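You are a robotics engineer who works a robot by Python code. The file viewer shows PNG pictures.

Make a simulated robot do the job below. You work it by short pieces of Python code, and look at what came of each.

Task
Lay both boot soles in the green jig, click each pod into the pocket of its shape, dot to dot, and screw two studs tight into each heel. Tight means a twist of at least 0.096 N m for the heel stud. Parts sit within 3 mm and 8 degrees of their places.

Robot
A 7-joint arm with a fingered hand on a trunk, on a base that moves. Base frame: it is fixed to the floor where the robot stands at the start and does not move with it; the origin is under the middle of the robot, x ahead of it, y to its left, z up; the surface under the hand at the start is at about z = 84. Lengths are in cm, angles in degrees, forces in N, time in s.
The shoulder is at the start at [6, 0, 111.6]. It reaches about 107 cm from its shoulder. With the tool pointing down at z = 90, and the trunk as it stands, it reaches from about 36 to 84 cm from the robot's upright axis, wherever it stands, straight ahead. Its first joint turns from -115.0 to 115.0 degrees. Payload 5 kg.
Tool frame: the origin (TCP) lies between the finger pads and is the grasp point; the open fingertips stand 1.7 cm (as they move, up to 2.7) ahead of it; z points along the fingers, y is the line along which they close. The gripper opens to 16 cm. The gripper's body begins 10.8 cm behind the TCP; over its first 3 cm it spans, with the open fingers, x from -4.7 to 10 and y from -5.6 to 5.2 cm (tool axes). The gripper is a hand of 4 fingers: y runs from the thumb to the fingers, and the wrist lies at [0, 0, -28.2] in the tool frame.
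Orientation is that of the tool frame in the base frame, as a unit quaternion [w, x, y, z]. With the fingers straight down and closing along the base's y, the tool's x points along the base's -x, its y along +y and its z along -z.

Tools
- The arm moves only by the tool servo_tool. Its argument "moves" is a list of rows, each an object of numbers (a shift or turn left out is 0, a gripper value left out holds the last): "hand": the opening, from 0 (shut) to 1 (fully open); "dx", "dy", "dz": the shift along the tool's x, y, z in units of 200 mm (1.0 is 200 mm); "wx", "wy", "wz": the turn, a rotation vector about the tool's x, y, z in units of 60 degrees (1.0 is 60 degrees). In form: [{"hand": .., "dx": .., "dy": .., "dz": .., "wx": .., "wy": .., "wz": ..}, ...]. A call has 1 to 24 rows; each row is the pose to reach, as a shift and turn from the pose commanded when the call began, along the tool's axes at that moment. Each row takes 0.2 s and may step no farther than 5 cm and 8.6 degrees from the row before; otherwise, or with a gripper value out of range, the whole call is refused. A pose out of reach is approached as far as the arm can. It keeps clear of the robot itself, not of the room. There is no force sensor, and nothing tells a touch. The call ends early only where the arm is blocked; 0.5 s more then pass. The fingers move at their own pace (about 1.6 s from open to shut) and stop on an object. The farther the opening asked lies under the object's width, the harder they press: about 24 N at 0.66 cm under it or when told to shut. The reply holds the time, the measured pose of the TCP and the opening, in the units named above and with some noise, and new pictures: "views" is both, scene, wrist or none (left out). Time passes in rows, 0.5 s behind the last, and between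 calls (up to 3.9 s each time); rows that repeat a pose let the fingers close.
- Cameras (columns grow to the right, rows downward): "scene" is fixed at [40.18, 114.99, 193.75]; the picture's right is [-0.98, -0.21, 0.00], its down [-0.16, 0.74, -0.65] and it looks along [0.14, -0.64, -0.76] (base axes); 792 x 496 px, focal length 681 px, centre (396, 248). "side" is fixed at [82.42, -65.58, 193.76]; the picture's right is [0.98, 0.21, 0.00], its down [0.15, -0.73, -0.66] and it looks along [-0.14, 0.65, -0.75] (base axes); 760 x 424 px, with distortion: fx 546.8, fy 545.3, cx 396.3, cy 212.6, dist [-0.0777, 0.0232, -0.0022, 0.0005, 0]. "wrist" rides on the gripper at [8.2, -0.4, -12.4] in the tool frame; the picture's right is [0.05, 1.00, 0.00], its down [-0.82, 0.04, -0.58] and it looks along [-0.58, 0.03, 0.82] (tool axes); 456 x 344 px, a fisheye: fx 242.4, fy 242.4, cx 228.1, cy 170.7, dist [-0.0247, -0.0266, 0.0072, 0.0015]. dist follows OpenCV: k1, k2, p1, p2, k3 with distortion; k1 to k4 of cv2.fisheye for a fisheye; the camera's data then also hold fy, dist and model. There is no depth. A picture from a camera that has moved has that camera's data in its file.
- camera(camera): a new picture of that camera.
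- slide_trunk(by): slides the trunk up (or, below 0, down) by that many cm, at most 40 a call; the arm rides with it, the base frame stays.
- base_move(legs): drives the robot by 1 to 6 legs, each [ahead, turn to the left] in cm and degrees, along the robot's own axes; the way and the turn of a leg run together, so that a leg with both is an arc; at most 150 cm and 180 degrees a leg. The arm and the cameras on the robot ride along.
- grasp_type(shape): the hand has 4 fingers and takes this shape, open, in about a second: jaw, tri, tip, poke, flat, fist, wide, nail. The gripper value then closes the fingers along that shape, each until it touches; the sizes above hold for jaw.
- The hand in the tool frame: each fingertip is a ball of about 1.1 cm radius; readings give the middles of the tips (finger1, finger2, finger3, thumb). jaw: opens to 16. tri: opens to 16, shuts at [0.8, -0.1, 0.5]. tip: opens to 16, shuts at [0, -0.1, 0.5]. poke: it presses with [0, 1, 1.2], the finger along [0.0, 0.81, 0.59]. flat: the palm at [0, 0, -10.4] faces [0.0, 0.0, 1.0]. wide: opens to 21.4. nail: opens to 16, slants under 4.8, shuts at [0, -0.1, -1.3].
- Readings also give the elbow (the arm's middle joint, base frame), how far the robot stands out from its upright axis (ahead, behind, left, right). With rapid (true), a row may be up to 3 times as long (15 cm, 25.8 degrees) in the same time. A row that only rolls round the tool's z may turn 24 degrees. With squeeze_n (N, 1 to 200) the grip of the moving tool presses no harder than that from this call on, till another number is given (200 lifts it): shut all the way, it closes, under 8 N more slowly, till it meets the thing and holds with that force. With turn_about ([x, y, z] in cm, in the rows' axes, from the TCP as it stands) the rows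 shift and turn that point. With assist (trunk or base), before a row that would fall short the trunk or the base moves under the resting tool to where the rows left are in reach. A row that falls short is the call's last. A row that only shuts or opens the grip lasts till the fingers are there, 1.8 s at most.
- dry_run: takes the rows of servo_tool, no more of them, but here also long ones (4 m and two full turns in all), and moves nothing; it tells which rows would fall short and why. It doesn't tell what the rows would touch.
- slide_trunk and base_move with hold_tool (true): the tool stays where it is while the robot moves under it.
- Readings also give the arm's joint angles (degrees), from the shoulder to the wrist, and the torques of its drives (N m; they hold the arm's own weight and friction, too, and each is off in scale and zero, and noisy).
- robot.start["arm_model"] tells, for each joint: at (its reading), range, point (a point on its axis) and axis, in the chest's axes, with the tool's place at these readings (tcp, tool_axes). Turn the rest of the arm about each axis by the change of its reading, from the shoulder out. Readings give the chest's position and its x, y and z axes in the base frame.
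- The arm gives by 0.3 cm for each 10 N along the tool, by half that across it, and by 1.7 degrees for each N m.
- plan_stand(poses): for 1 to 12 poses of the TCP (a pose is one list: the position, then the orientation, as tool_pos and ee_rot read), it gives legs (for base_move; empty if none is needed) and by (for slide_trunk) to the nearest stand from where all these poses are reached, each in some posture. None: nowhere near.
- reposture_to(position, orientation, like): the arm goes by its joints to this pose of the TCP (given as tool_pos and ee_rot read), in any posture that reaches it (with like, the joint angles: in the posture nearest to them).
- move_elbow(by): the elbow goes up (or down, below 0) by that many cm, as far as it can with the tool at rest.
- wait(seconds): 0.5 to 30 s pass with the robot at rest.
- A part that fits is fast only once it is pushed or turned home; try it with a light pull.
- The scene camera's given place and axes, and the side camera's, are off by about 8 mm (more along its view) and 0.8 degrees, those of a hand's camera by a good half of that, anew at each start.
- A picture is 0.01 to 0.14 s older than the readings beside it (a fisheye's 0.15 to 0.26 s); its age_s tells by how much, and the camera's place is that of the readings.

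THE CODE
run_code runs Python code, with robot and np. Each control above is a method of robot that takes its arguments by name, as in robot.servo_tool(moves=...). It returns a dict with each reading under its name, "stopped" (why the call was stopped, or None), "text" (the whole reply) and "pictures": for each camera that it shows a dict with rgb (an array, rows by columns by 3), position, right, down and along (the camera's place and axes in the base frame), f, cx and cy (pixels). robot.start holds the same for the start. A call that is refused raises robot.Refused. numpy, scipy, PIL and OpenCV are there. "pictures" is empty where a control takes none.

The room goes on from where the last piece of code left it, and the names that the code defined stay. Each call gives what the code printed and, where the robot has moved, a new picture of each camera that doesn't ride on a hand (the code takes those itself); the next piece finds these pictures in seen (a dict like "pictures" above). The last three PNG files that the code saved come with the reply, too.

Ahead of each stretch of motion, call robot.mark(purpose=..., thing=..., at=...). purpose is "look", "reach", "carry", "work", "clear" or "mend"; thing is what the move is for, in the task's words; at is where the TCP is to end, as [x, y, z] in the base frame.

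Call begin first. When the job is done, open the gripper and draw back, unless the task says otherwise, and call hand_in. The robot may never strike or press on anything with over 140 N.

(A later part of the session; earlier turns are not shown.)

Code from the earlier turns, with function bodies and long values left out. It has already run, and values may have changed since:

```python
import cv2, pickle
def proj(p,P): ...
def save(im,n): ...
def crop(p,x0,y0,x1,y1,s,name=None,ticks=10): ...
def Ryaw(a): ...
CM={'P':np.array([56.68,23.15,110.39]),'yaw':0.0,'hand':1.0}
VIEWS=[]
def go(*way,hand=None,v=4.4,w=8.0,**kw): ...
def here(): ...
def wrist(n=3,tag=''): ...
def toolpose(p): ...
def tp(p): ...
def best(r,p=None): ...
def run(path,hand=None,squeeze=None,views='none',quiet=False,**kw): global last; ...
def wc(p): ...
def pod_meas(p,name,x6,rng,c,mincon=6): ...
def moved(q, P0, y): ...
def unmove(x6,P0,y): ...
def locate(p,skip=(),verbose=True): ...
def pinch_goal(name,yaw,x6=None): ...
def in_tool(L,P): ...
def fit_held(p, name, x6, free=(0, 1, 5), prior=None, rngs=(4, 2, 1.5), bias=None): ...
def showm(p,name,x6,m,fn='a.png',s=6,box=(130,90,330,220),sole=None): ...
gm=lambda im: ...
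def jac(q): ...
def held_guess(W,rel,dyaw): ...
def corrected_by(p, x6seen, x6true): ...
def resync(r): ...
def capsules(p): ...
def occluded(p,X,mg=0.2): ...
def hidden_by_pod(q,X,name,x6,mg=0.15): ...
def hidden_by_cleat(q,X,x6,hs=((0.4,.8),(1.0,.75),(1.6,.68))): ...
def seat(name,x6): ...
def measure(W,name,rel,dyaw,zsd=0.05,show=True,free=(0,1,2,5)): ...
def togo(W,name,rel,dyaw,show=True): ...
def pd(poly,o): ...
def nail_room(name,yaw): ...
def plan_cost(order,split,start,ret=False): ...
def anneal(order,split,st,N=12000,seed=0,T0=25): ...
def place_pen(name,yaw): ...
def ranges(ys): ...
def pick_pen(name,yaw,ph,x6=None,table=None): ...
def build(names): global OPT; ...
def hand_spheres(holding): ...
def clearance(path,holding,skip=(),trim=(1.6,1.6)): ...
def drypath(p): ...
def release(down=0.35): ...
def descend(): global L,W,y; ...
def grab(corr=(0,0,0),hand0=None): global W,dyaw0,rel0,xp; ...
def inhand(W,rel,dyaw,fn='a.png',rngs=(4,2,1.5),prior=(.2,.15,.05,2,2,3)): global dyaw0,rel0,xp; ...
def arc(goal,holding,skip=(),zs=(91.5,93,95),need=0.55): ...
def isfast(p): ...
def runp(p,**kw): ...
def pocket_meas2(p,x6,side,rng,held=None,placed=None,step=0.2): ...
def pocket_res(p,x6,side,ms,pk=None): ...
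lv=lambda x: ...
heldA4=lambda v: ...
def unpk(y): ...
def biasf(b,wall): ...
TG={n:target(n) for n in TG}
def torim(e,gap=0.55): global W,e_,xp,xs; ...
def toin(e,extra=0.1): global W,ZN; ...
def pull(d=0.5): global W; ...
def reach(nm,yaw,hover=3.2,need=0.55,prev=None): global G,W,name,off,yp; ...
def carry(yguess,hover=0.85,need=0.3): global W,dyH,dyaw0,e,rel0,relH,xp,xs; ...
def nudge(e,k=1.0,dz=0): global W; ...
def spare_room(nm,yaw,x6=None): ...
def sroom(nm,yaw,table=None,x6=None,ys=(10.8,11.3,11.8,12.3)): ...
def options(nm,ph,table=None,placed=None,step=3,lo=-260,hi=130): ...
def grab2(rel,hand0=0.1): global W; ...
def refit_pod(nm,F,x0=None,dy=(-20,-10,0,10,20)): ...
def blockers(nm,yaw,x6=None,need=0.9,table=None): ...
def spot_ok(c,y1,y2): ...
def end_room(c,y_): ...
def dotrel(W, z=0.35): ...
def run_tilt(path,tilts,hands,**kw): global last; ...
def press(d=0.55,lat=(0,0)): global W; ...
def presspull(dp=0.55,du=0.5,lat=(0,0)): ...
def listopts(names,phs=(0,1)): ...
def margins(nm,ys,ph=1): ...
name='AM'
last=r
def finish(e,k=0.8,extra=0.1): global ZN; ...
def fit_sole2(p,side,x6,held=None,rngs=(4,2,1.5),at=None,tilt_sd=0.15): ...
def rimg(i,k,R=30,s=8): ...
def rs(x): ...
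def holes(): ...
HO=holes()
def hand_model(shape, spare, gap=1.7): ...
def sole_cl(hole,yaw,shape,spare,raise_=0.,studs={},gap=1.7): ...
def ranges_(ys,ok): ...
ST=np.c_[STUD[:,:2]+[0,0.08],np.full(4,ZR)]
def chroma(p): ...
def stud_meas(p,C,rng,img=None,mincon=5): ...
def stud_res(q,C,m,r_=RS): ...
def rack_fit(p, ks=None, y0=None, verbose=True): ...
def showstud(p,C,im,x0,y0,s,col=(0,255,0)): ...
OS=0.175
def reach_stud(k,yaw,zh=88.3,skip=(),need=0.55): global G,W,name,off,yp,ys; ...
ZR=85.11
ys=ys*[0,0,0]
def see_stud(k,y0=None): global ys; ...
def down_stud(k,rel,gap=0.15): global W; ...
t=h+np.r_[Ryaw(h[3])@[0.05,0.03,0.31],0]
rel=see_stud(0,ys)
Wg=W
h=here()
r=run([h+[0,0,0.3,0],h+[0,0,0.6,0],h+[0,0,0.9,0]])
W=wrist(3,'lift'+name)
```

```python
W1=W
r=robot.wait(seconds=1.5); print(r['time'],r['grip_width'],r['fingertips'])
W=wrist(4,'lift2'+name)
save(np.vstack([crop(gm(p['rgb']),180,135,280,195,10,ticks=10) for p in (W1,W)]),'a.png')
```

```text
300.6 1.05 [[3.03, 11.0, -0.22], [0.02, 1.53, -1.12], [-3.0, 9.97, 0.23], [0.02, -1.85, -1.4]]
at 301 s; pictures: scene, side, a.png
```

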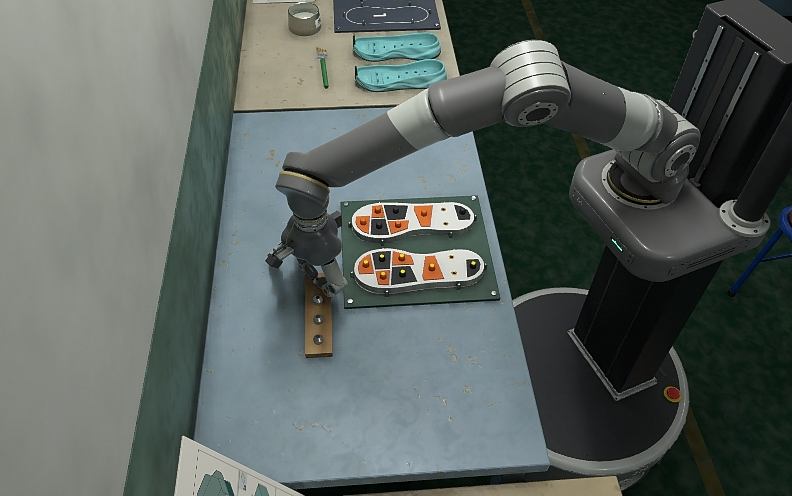

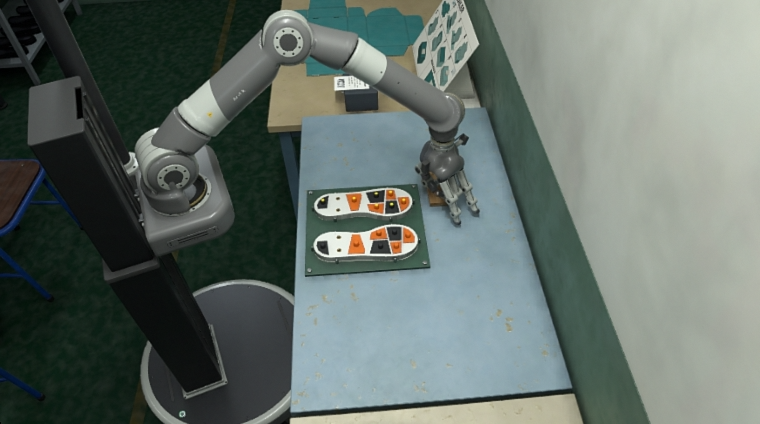

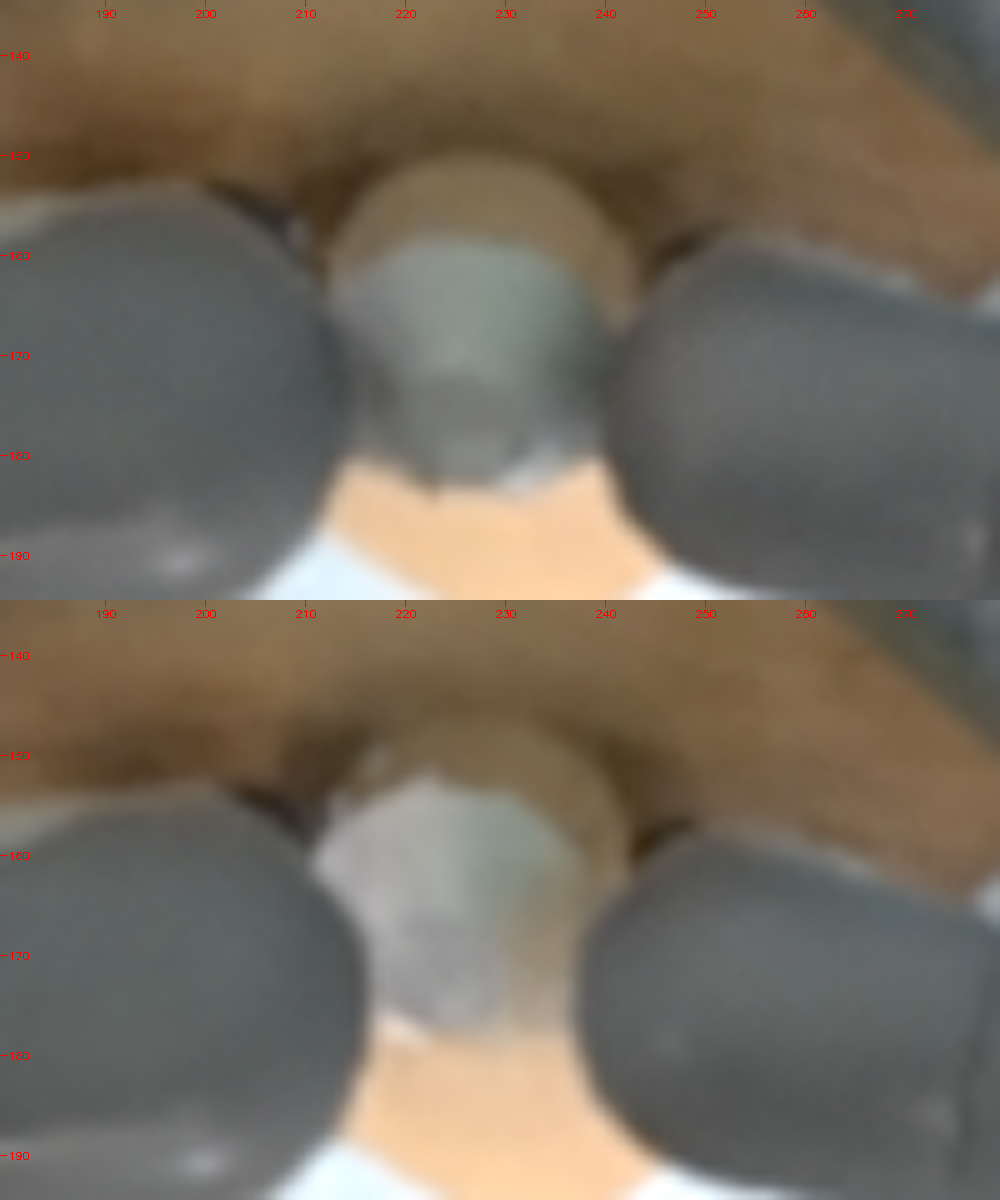

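```python
for i in (1,2,3,11,12,15,16,17,18,19,20,21,22,23,24,25,26,27,28,29,30,31,32,33):
    r=VIEWS[i]['read']; print(i,VIEWS[i]['tag'],VIEWS[i]['cmd'].round(2),r['shape'],r['tool_pos'],r['grip_width'],r['fingertips'],r['joint torques'][1])
ims=[crop(gm(VIEWS[i]['rgb']),40,60,420,300,2,ticks=20) for i in (3,12,17,20)]
save(np.vstack([np.hstack(ims[:2]),np.hstack(ims[2:])]),'a.png')
```

```text
1 overA [68.24 -0.16 94.   19.98] jaw [68.3, -0.42, 94.3] 9.9 [[3.05, 5.99, 0.73], [0.02, 6.0, 0.65], [-3.03, 5.95, 0.69], [-0.09, -6.35, 0.4]] -31.66
2 atA [68.24 -0.06 86.   19.98] jaw [68.28, 0.17, 85.98] 9.9 [[3.05, 5.99, 0.73], [0.02, 6.0, 0.65], [-3.03, 5.95, 0.69], [-0.09, -6.35, 0.4]] -33.21
3 gripA [68.24 -0.06 86.   19.98] jaw [68.22, 0.18, 86.07] 7.04 [[3.04, 4.29, 0.59], [0.11, 4.27, 0.61], [-3.04, 4.44, 0.6], [-0.02, -5.04, 0.42]] -33.1
11 atB [ 85.58  30.55  85.72 -76.94] jaw [85.6, 30.56, 85.84] 9.89 [[2.99, 6.06, 0.57], [-0.09, 6.03, 0.56], [-2.91, 6.08, 0.65], [-0.01, -6.22, 0.39]] -32.29
12 gripB [ 85.58  30.55  85.72 -76.94] jaw [85.63, 30.57, 85.86] 7.34 [[2.98, 4.57, 0.67], [0.04, 4.25, 0.57], [-3.01, 4.94, 0.68], [0.01, -5.08, 0.37]] -33.06
15 tipopen [62. 13. 96. 17.] jaw [62.1, 12.78, 95.86] 9.46 [[3.02, 5.77, 0.67], [-0.04, 5.85, 0.64], [-3.01, 5.75, 0.65], [0.0, -5.93, 0.37]] -17.28
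16 overA3 [97.51  3.14 89.02 30.  ] tip [97.51, 2.93, 88.93] 3.0 [[3.01, 12.41, -1.42], [0.01, 2.28, 0.62], [-2.96, 12.04, -1.11], [0.06, -2.9, 0.43]] -39.64
17 atA3 [97.51  3.3  86.11 30.  ] tip [97.64, 3.32, 86.18] 2.63 [[3.03, 12.54, -1.46], [0.01, 2.28, 0.62], [-3.07, 12.55, -1.47], [-0.03, -2.66, 0.35]] -39.96
18 gripA3 [97.51  3.3  85.98 30.  ] tip [97.6, 3.37, 86.22] 1.09 [[3.03, 12.54, -1.46], [-0.03, 1.74, 0.69], [-3.07, 12.55, -1.47], [-0.02, -2.03, 0.49]] -36.66
19 grip2A3 [97.51  3.3  85.98 30.  ] tip [97.6, 3.37, 86.22] 1.09 [[3.03, 12.54, -1.46], [-0.03, 1.74, 0.69], [-3.07, 12.55, -1.47], [-0.02, -2.03, 0.49]] -36.66
20 grip3A3 [97.51  3.3  86.42 30.  ] tip [97.53, 3.14, 86.47] 1.14 [[3.0, 10.36, 0.04], [-0.03, 1.74, 0.69], [-3.0, 10.48, -0.02], [0.04, -1.78, 0.41]] -39.39
21 grip4 [97.51  3.3  86.42 30.  ] tip [97.53, 3.14, 86.47] 1.14 [[3.0, 10.36, 0.04], [-0.03, 1.74, 0.69], [-3.0, 10.48, -0.02], [0.04, -1.78, 0.41]] -39.39
22 reopenA3 [97.51  3.3  86.2  30.  ] tip [97.46, 3.22, 86.17] 2.36 [[3.07, 12.48, -1.47], [0.06, 2.2, 0.51], [-3.0, 12.4, -1.44], [-0.04, -2.41, 0.42]] -39.62
23 grip5A3 [97.55  3.26 86.38 30.  ] tip [97.67, 3.23, 86.59] 0.77 [[3.01, 11.44, -0.61], [0.08, 1.23, 0.43], [-3.06, 11.61, -0.68], [0.06, -1.58, 0.42]] -38.81
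24 liftA3 [97.35  3.26 87.88 30.  ] tip [97.31, 3.33, 87.91] 0.65 [[3.01, 12.43, -1.4], [0.05, 1.43, 0.63], [-2.98, 12.37, -1.46], [-0.04, -1.54, 0.39]] -40.22
25 at2A3 [97.36  3.18 86.28 30.  ] tip [97.4, 3.18, 86.15] 2.07 [[2.95, 12.46, -1.47], [0.02, 2.08, 0.6], [-2.96, 12.56, -1.53], [0.01, -2.32, 0.44]] -40.35
26 grip6A3 [97.36  3.18 86.34 30.  ] tip [97.47, 3.19, 86.31] 0.89 [[2.95, 11.05, -0.36], [0.01, 1.32, 0.6], [-2.96, 11.2, -0.42], [-0.02, -1.72, 0.41]] -39.77
27 hovA3 [59.54 33.27 89.47  9.45] tip [59.49, 33.31, 89.54] 0.0 [[3.03, 9.43, 0.42], [0.06, 0.7, 0.55], [-3.04, 9.37, 0.48], [0.03, -1.06, 0.38]] -19.49
28 overnail [ 78.99 -10.93  88.37  24.  ] nail [78.87, -10.95, 88.25] 2.33 [[2.97, 12.22, -1.16], [-0.01, 1.89, -1.31], [-3.01, 12.24, -1.17], [-0.01, -2.66, -1.5]] -32.71
29 overnail2 [ 78.99 -10.93  88.37  24.  ] nail [78.87, -10.95, 88.25] 2.33 [[2.97, 12.22, -1.16], [-0.01, 1.89, -1.31], [-3.01, 12.24, -1.17], [-0.01, -2.66, -1.5]] -32.71
30 atnail [ 79.   -10.77  84.14  24.  ] nail [79.03, -10.71, 84.34] 2.33 [[2.97, 12.22, -1.16], [0.05, 2.17, -1.19], [-2.97, 12.51, -1.49], [-0.02, -2.45, -1.38]] -29.2
31 gripnail [ 79.   -10.77  84.14  24.  ] nail [79.1, -10.74, 84.46] 1.05 [[3.01, 12.49, -1.5], [-0.03, 1.52, -1.19], [-2.97, 12.51, -1.49], [0.05, -1.77, -1.45]] -29.06
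32 liftnail [ 79.   -10.77  84.94  24.  ] nail [78.86, -10.89, 84.9] 0.79 [[3.05, 10.53, -0.11], [0.02, 1.33, -1.24], [-3.01, 10.57, -0.12], [0.05, -1.77, -1.45]] -32.7
33 liftnail2 [ 79.   -10.77  86.44  24.  ] nail [79.11, -10.8, 86.47] 0.74 [[3.02, 10.09, 0.25], [0.02, 1.33, -1.24], [-3.01, 10.02, 0.22], [0.05, -1.77, -1.45]] -32.49
at 301 s; pictures: a.png
```

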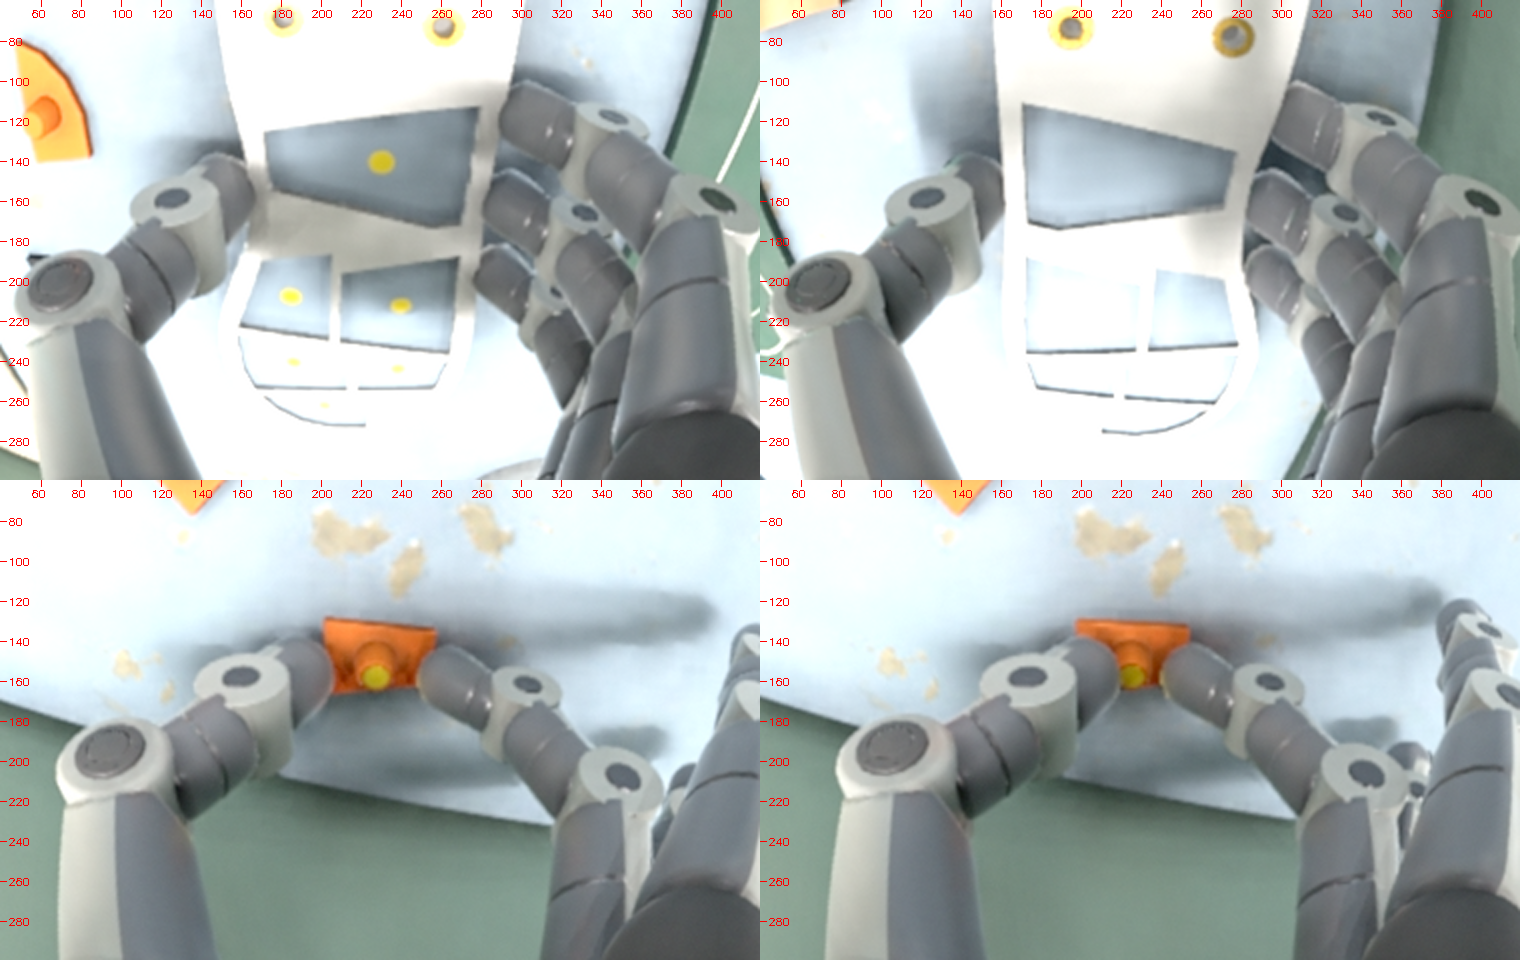

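```python
def tipcrop(i,j,R=26,s=9):
    p=VIEWS[i]; P,Rm=toolpose(p); c=P+Rm@np.array(p['read']['fingertips'][j]); uv=proj(wc(p),c); x0,y0=int(uv[0])-R,int(uv[1])-R-4
    im=p['rgb'].astype(np.float32); sub=im[y0:y0+2*R,x0:x0+2*R]; g=255*(np.clip(im/np.percentile(sub,98),0,1))**0.6
    o=crop(g,x0,y0,x0+2*R,y0+2*R,s,ticks=10); cv2.circle(o,(int((uv[0]-x0+.5)*s),int((uv[1]-y0+.5)*s)),3,(0,255,0),-1); cv2.putText(o,f'{i} {j}',(200,2*R*s-8),0,0.7,(255,255,0),2); return o
idx=(146,16,1)
save(np.vstack([np.hstack([tipcrop(i,j) for i in idx]) for j in (1,3)]),'a.png')
idx=(154,27,10)
save(np.vstack([np.hstack([tipcrop(i,j) for i in idx]) for j in (1,3)]),'b.png')
```

```text
at 301 s; pictures: a.png, b.png
```

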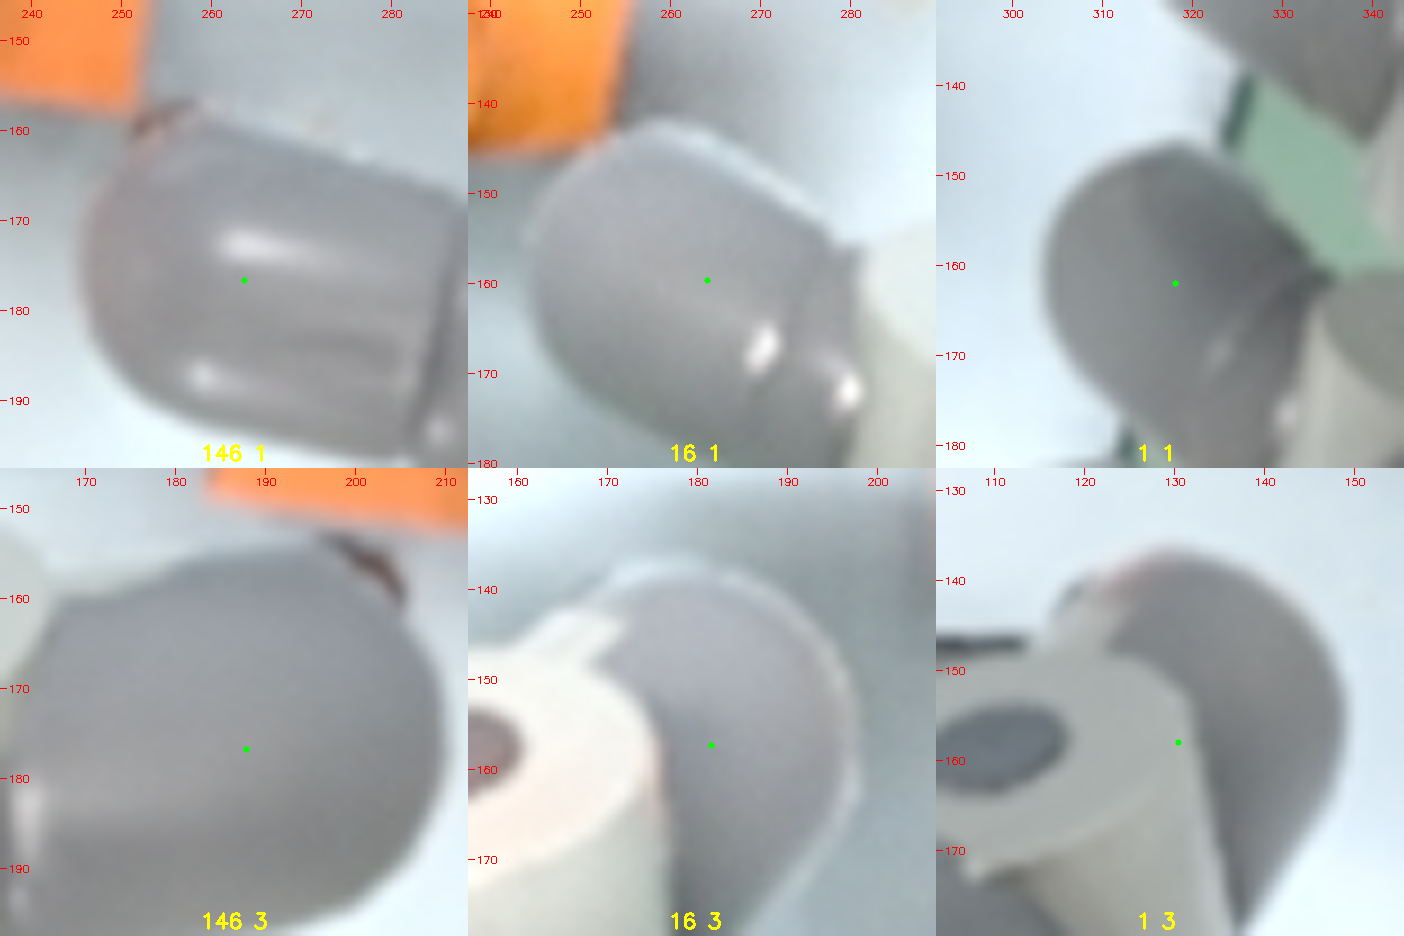

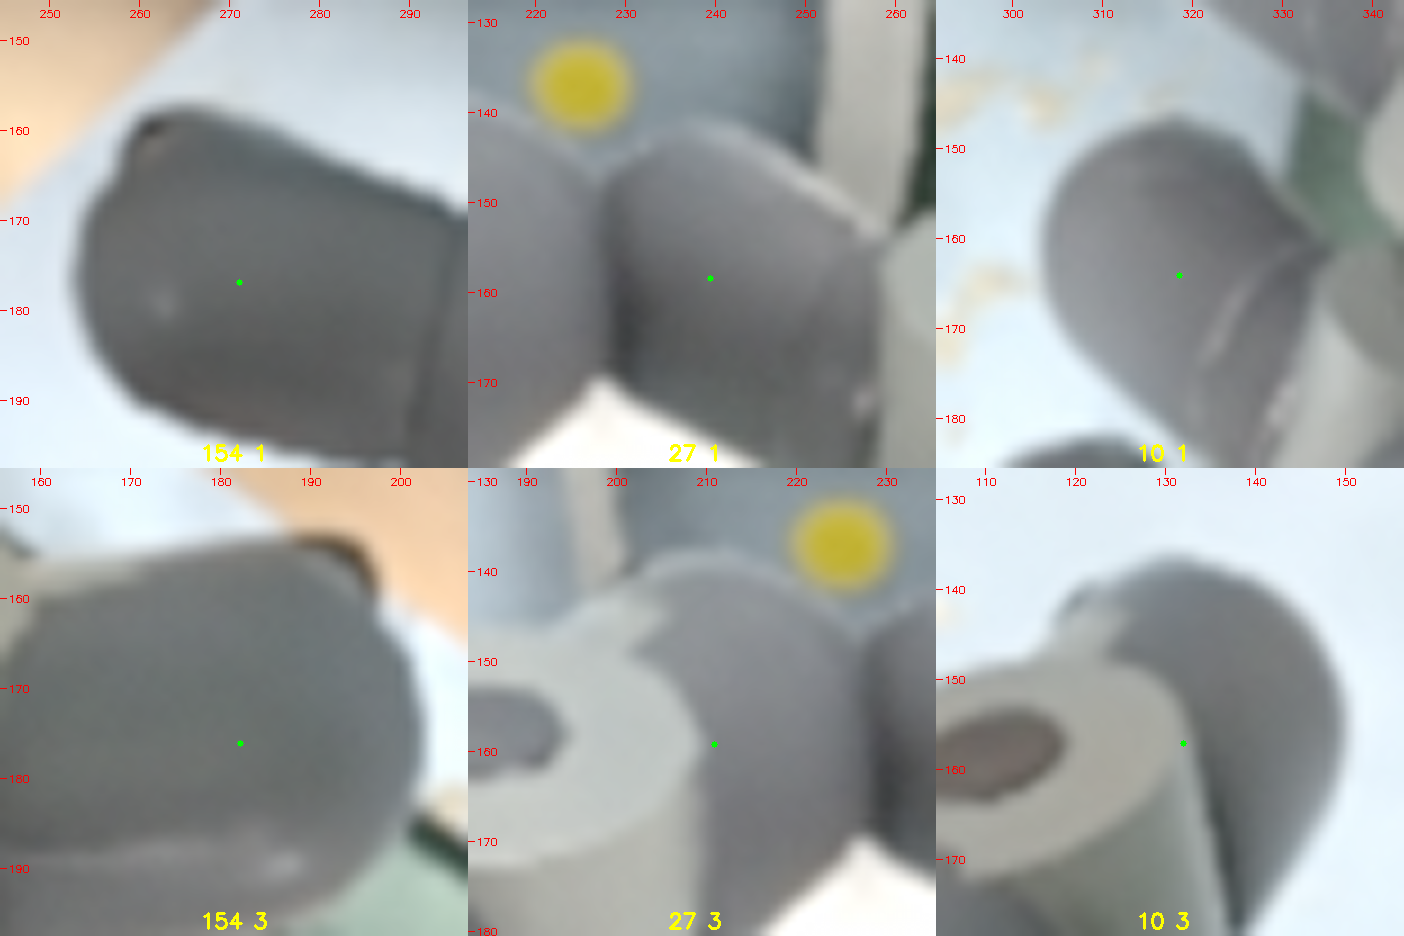

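```python
W=wrist(12,'slip'); r=robot.camera(camera='wrist'); print(r['text'])
x0,y0,x1,y1=195,135,260,190; s=16
def enh(p,box,s,gam=0.8):
    im=p['rgb'].astype(np.float32); sub=im[box[1]:box[3],box[0]:box[2]]; lo,hi=np.percentile(sub,0.5),np.percentile(sub,93)
    return crop(255*np.clip((im-lo)/(hi-lo),0,1)**gam,*box,s,ticks=5)
a=enh(W,(x0,y0,x1,y1),s); b=a.copy()
ys,ms=rack_fit(W,ks=[1,2,3],y0=ys); print(in_tool(tp(W),ST[0]+ys))
showstud(wc(W),ST[0]+ys,b,x0,y0,s)
save(a,'a.png'); save(b,'b.png')
```

```text
taken
rack [(1, 60, 0.43), (2, 60, 0.25), (3, 60, 0.42)] [0.07 0.07 0.13 0.02] sd [0.02 0.01 0.03]
[ 0.03 -0.1   0.64]
at 301 s; pictures: a.png, b.png
```

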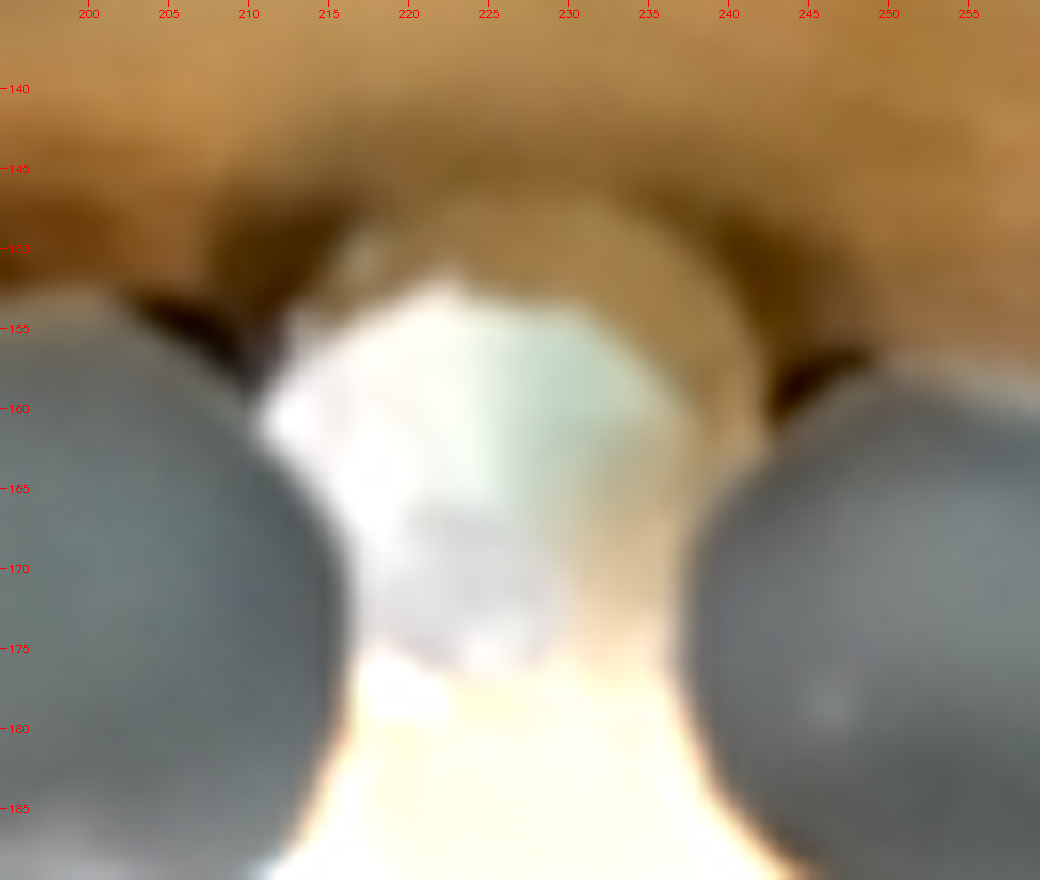

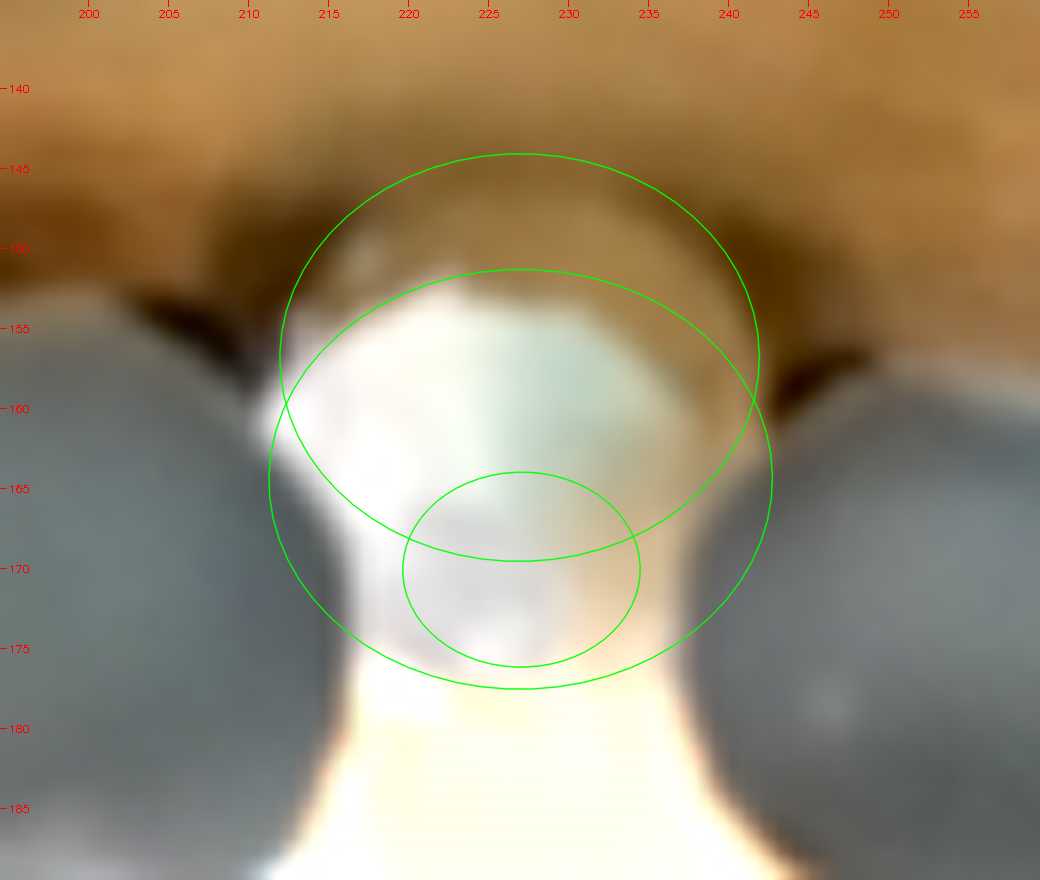

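```python
robot.mark(purpose='mend',thing='heel stud',at=list(CM['P']-[0,0,0.22]))
h=here(); t=h-[0,0,0.22,0]
r=run([h,t],hand=[0.11,0.11]); W=wrist(4,'re'+name); rel=see_stud(0,ys)
```

```text
t 302.1 cmd [72.   36.64 85.68] -125.0 meas-cmd [0.07 0.11 0.05] 0.03 tilt [ 0.   -0.26] grip 1.68 J [-5.2, 50.1, -25.9, 80.8, 6.8, 63.9, 27.2] 
rack [(0, 35, 0.58), (1, 60, 0.54), (2, 60, 0.39), (3, 60, 0.5)] [ 0.01 -0.04  0.2   0.03] sd [0.01 0.01 0.02]
stud in tool [ 0.02 -0.1   0.46] track [-0.    0.04  0.08] J2 -34.09 [0.04, 1.91, -1.13] [0.02, -2.09, -1.37]
at 302 s; pictures: scene, side, a.png
```

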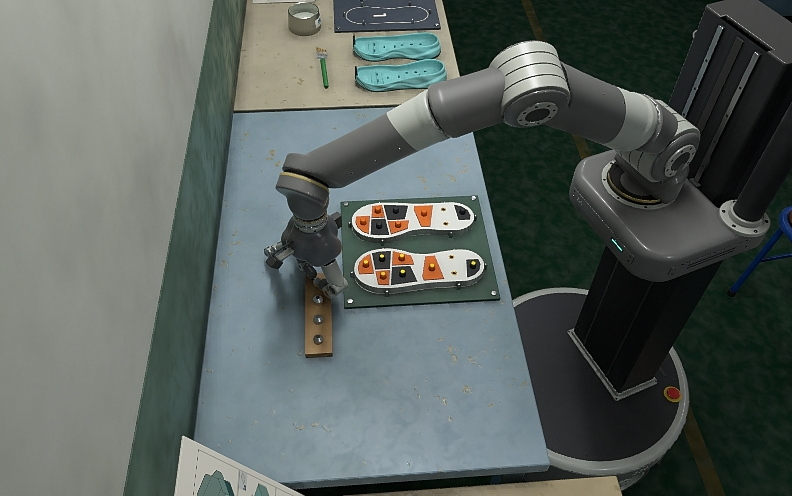

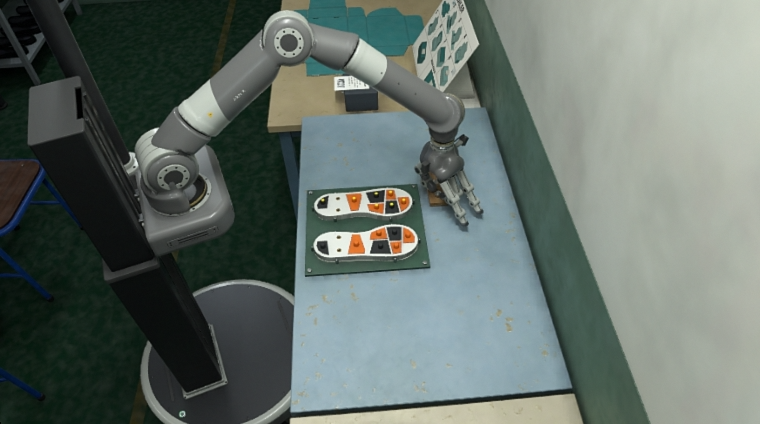

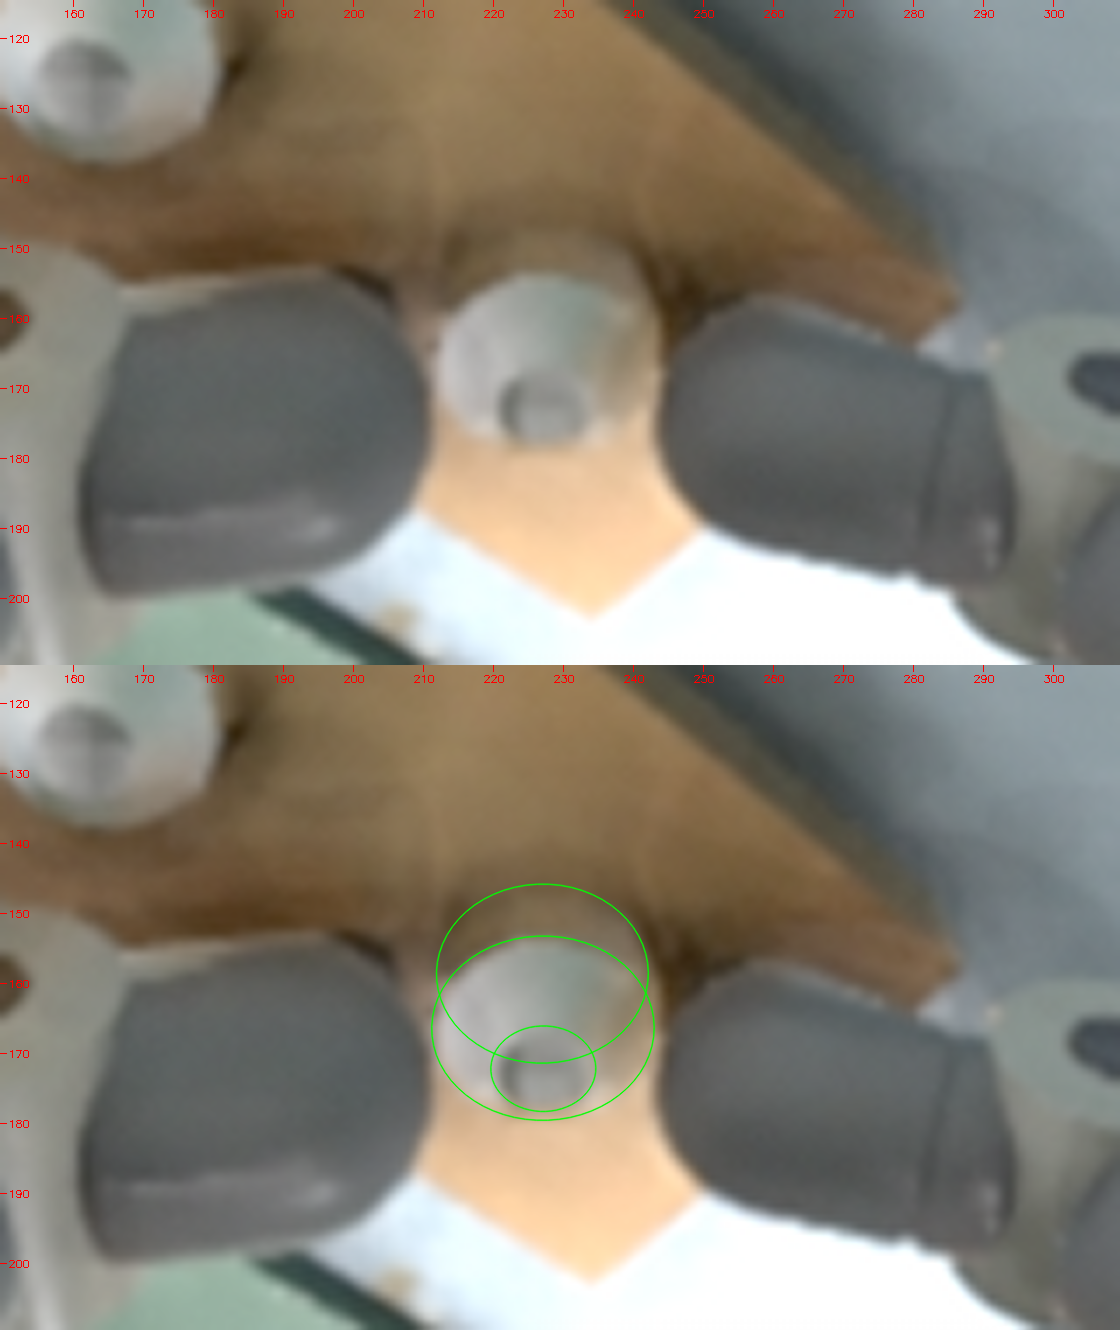

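```python
robot.mark(purpose='reach',thing='heel stud',at=list(CM['P']))
h=here()-[0,0,0.04,0]; r=run([h]*5,hand=0,squeeze=5); print(r['fingertips'],r['joint torques'])
Wg=W=wrist(6,'grip'+name); ys,ms=rack_fit(W,ks=[1,2,3],y0=ys); print(in_tool(tp(W),ST[0]+ys))
box=(195,135,260,190); a=enh(W,box,14); b=a.copy(); showstud(wc(W),ST[0]+ys,b,box[0],box[1],14); save(np.vstack([a,b]),'a.png')
```

```text
t 303.8 cmd [72.   36.64 85.64] -125.0 meas-cmd [0.1  0.09 0.11] -0.08 tilt [ 0.11 -0.2 ] grip 0.97 J [-5.2, 50.1, -25.9, 80.8, 6.8, 63.9, 27.2] 
[[3.03, 10.13, 0.19], [-0.09, 1.38, -1.21], [-2.98, 10.69, -0.18], [-0.02, -1.9, -1.38]] [0.19, -32.37, -3.8, -8.35, 0.34, 0.35, 0.07]
rack [(1, 60, 0.48), (2, 60, 0.38), (3, 60, 0.46)] [ 0.   -0.04  0.23  0.02] sd [0.02 0.01 0.03]
[ 0.02 -0.14  0.45]
at 304 s; pictures: scene, side, a.png
```

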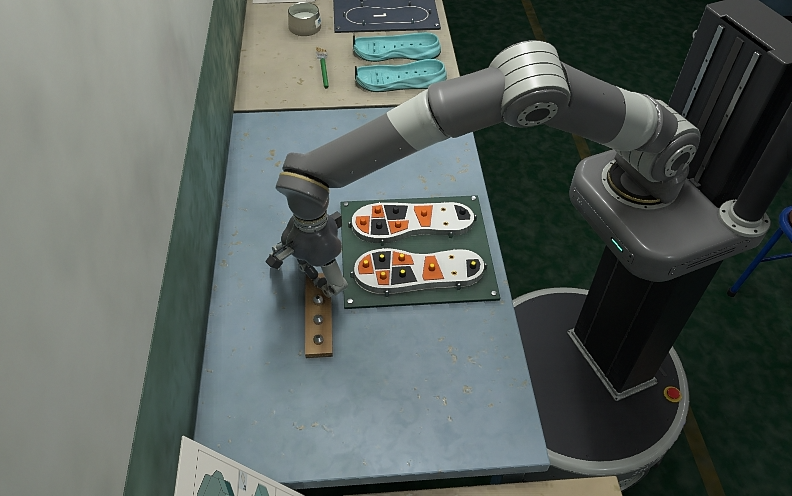

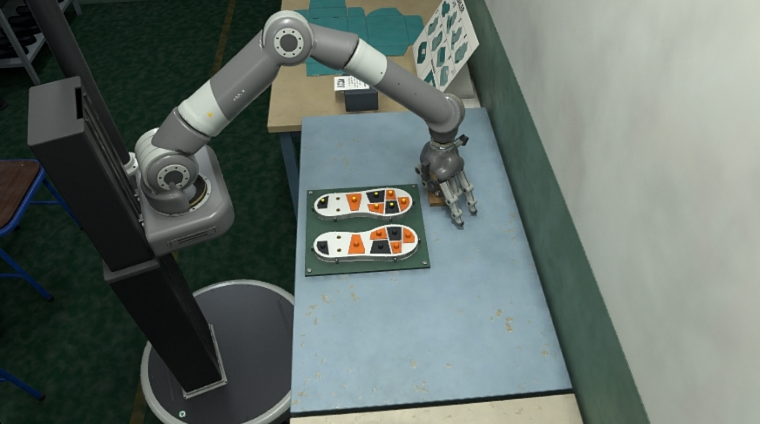

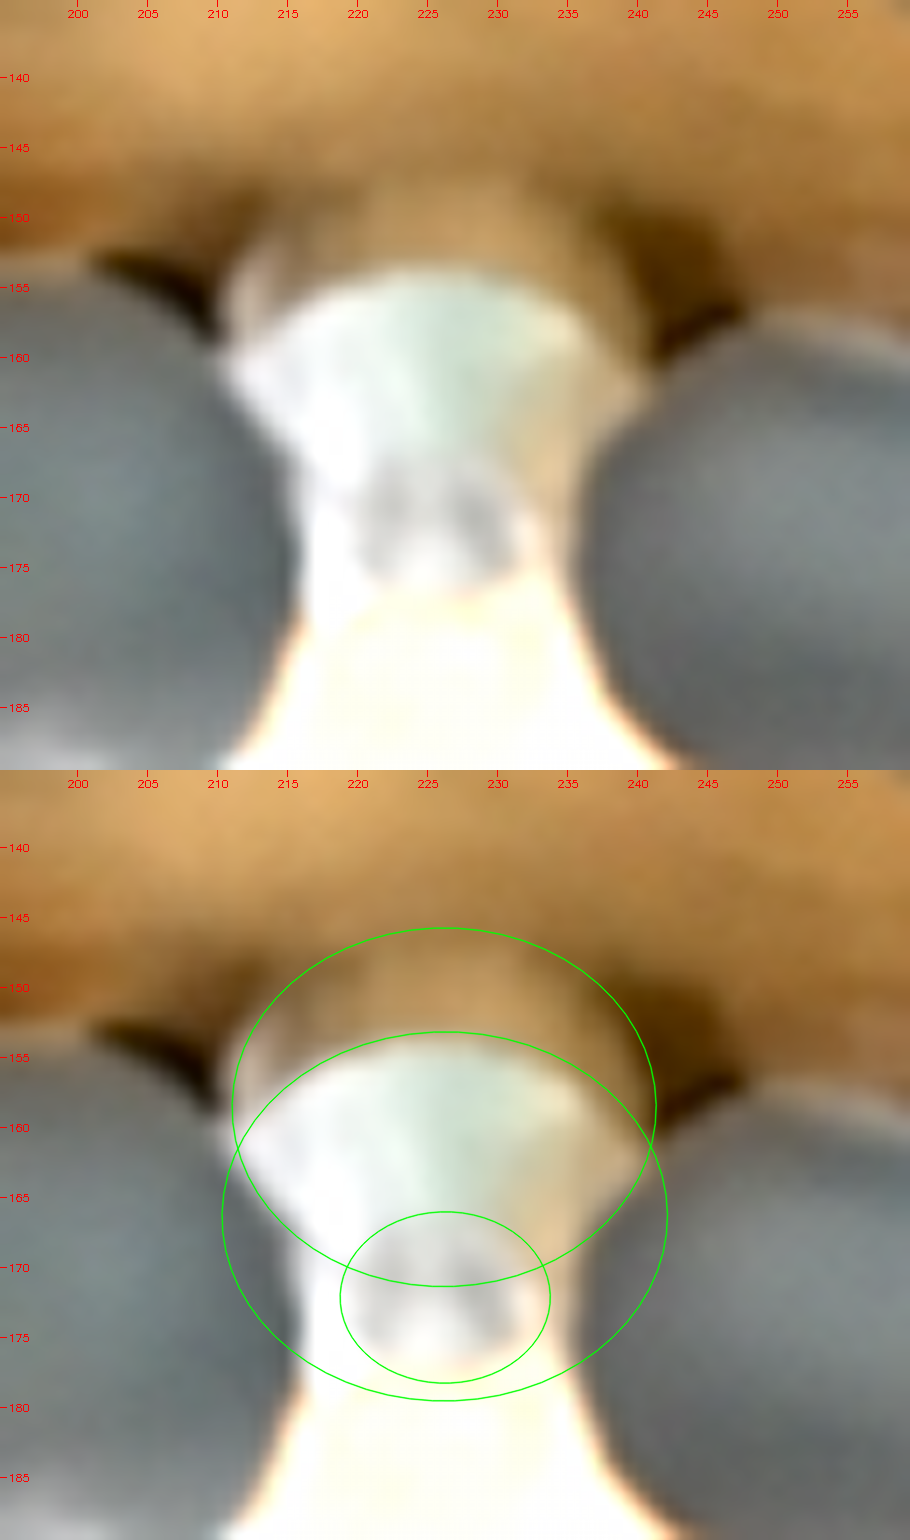

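```python
robot.mark(purpose='carry',thing='heel stud',at=list(HO['Bl']+[0,0,1.0]))
h=here(); r=run([h+[0,0,0.3,0],h+[0,0,0.6,0]]); print(r['fingertips'],r['joint torques'])
W1=wrist(4,'lift'+name)
r=robot.wait(seconds=2.0); print(r['time'],r['grip_width'],r['fingertips'])
W=wrist(4,'lift2'+name)
save(np.vstack([np.hstack([enh(p,box,10) for p in (Wg,W1)]),np.hstack([enh(W,box,10)]*2)]),'a.png')
```

```text
t 304.5 cmd [72.   36.64 86.24] -125.0 meas-cmd [ 0.2   0.19 -0.08] 0.03 tilt [ 0.11 -0.2 ] grip 0.96 J [-5.3, 49.8, -26.0, 80.7, 6.5, 64.4, 27.2] 
[[2.99, 9.96, 0.19], [-0.09, 1.38, -1.21], [-3.01, 10.16, 0.22], [-0.02, -1.9, -1.38]] [0.53, -33.74, -5.03, -10.04, 0.29, 0.14, 0.08]
306.5 0.94 [[2.99, 9.96, 0.19], [-0.03, 1.52, -1.3], [-3.06, 10.04, 0.24], [-0.02, -1.85, -1.39]]
at 306 s; pictures: scene, side, a.png
```

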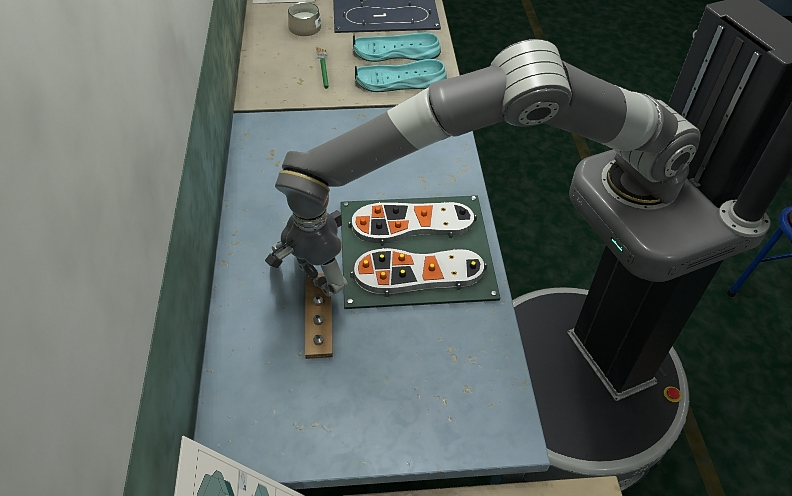

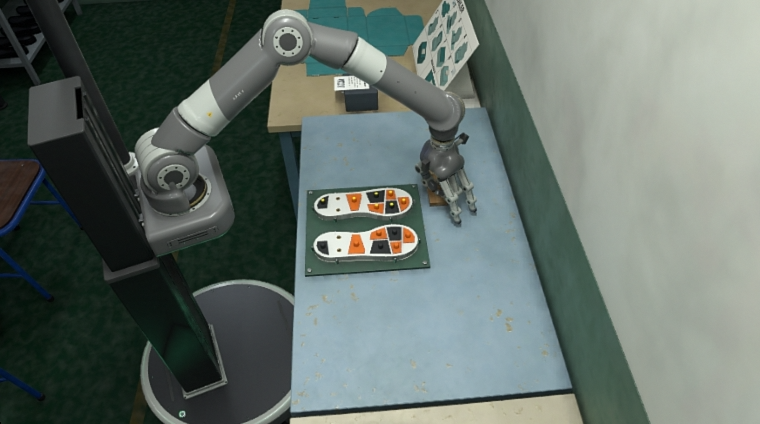

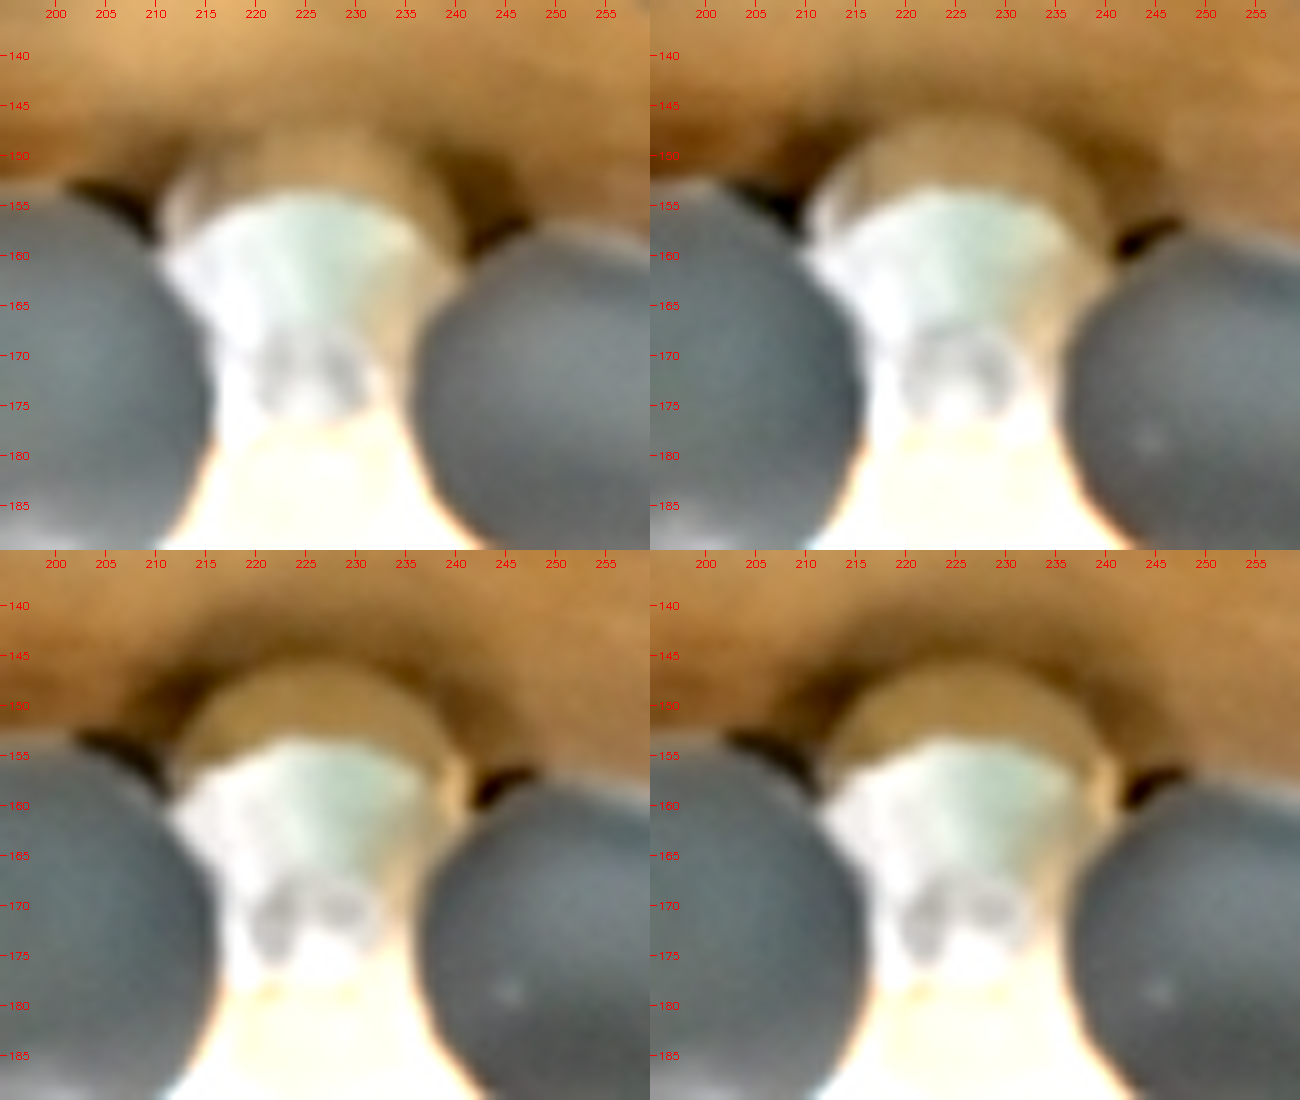

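```python
WR={'Al':(-222,90),'Ar':(-228,84),'Bl':(-243,69),'Br':(-249,63)}
def rngs_ok(hole,shape,spare,raise_,studs={},gap=1.0,need=0.1):
    ys_=np.arange(WR[hole][0],WR[hole][1]+1,3); ok=np.array([sole_cl(hole,y,shape,spare,raise_,studs,gap)[0]>need for y in ys_]); out=[];i=0
    while i<len(ys_):
        if ok[i]:
            j=i
            while j+1<len(ys_) and ok[j+1]: j+=1
            out.append((int(ys_[i]),int(ys_[j]))); i=j+1
        else: i+=1
    return out
for hole in ('Bl','Ar'):
    for ra in (0.5,0.8,1.0,1.2,1.4):
        print(hole,ra,'down',rngs_ok(hole,'nail','down',ra),'half',rngs_ok(hole,'nail','half',ra))
print({k:TG[k][:2].round(1) for k in ('AH','AM','BH','BM')})
```

```text
Bl 0.5 down [(-243, -228), (-204, -138)] half [(-243, -228), (-204, -129), (66, 69)]
Bl 0.8 down [(-243, -138)] half [(-243, -120), (-99, -93), (-72, -63), (-54, -24), (-9, 6), (27, 42), (57, 69)]
Bl 1.0 down [(-243, -138)] half [(-243, -117), (-99, -93), (-72, -63), (-54, -24), (-12, 6), (27, 42), (57, 69)]
Bl 1.2 down [(-243, -135), (69, 69)] half [(-243, -117), (-102, -90), (-72, -24), (-12, 6), (27, 42), (57, 69)]
Bl 1.4 down [(-243, -132), (69, 69)] half [(-243, -117), (-102, -87), (-72, -24), (-12, 6), (27, 42), (54, 69)]
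Ar 0.5 down [(-228, -228), (-9, 60), (81, 84)] half [(-228, -228), (-213, -213), (-18, 60), (81, 84)]
Ar 0.8 down [(-228, -216), (-9, 84)] half [(-228, -204), (-186, -174), (-150, -135), (-123, -93), (-87, -75), (-54, -45), (-27, 84)]
Ar 1.0 down [(-228, -216), (-9, 84)] half [(-228, -204), (-186, -174), (-150, -135), (-123, -75), (-57, -45), (-27, 84)]
Ar 1.2 down [(-228, -216), (-12, 84)] half [(-228, -201), (-189, -174), (-153, -135), (-123, -75), (-57, -45), (-30, 84)]
Ar 1.4 down [(-228, -213), (-15, 84)] half [(-228, -201), (-189, -171), (-153, -135), (-123, -75), (-60, -45), (-30, 84)]
{'AH': array([42.6, 26.5]), 'AM': array([50.6, 28.9]), 'BH': array([47.1, 12. ]), 'BM': array([55.1, 14.3])}
at 306 s; pictures: none, as the robot has not moved
```

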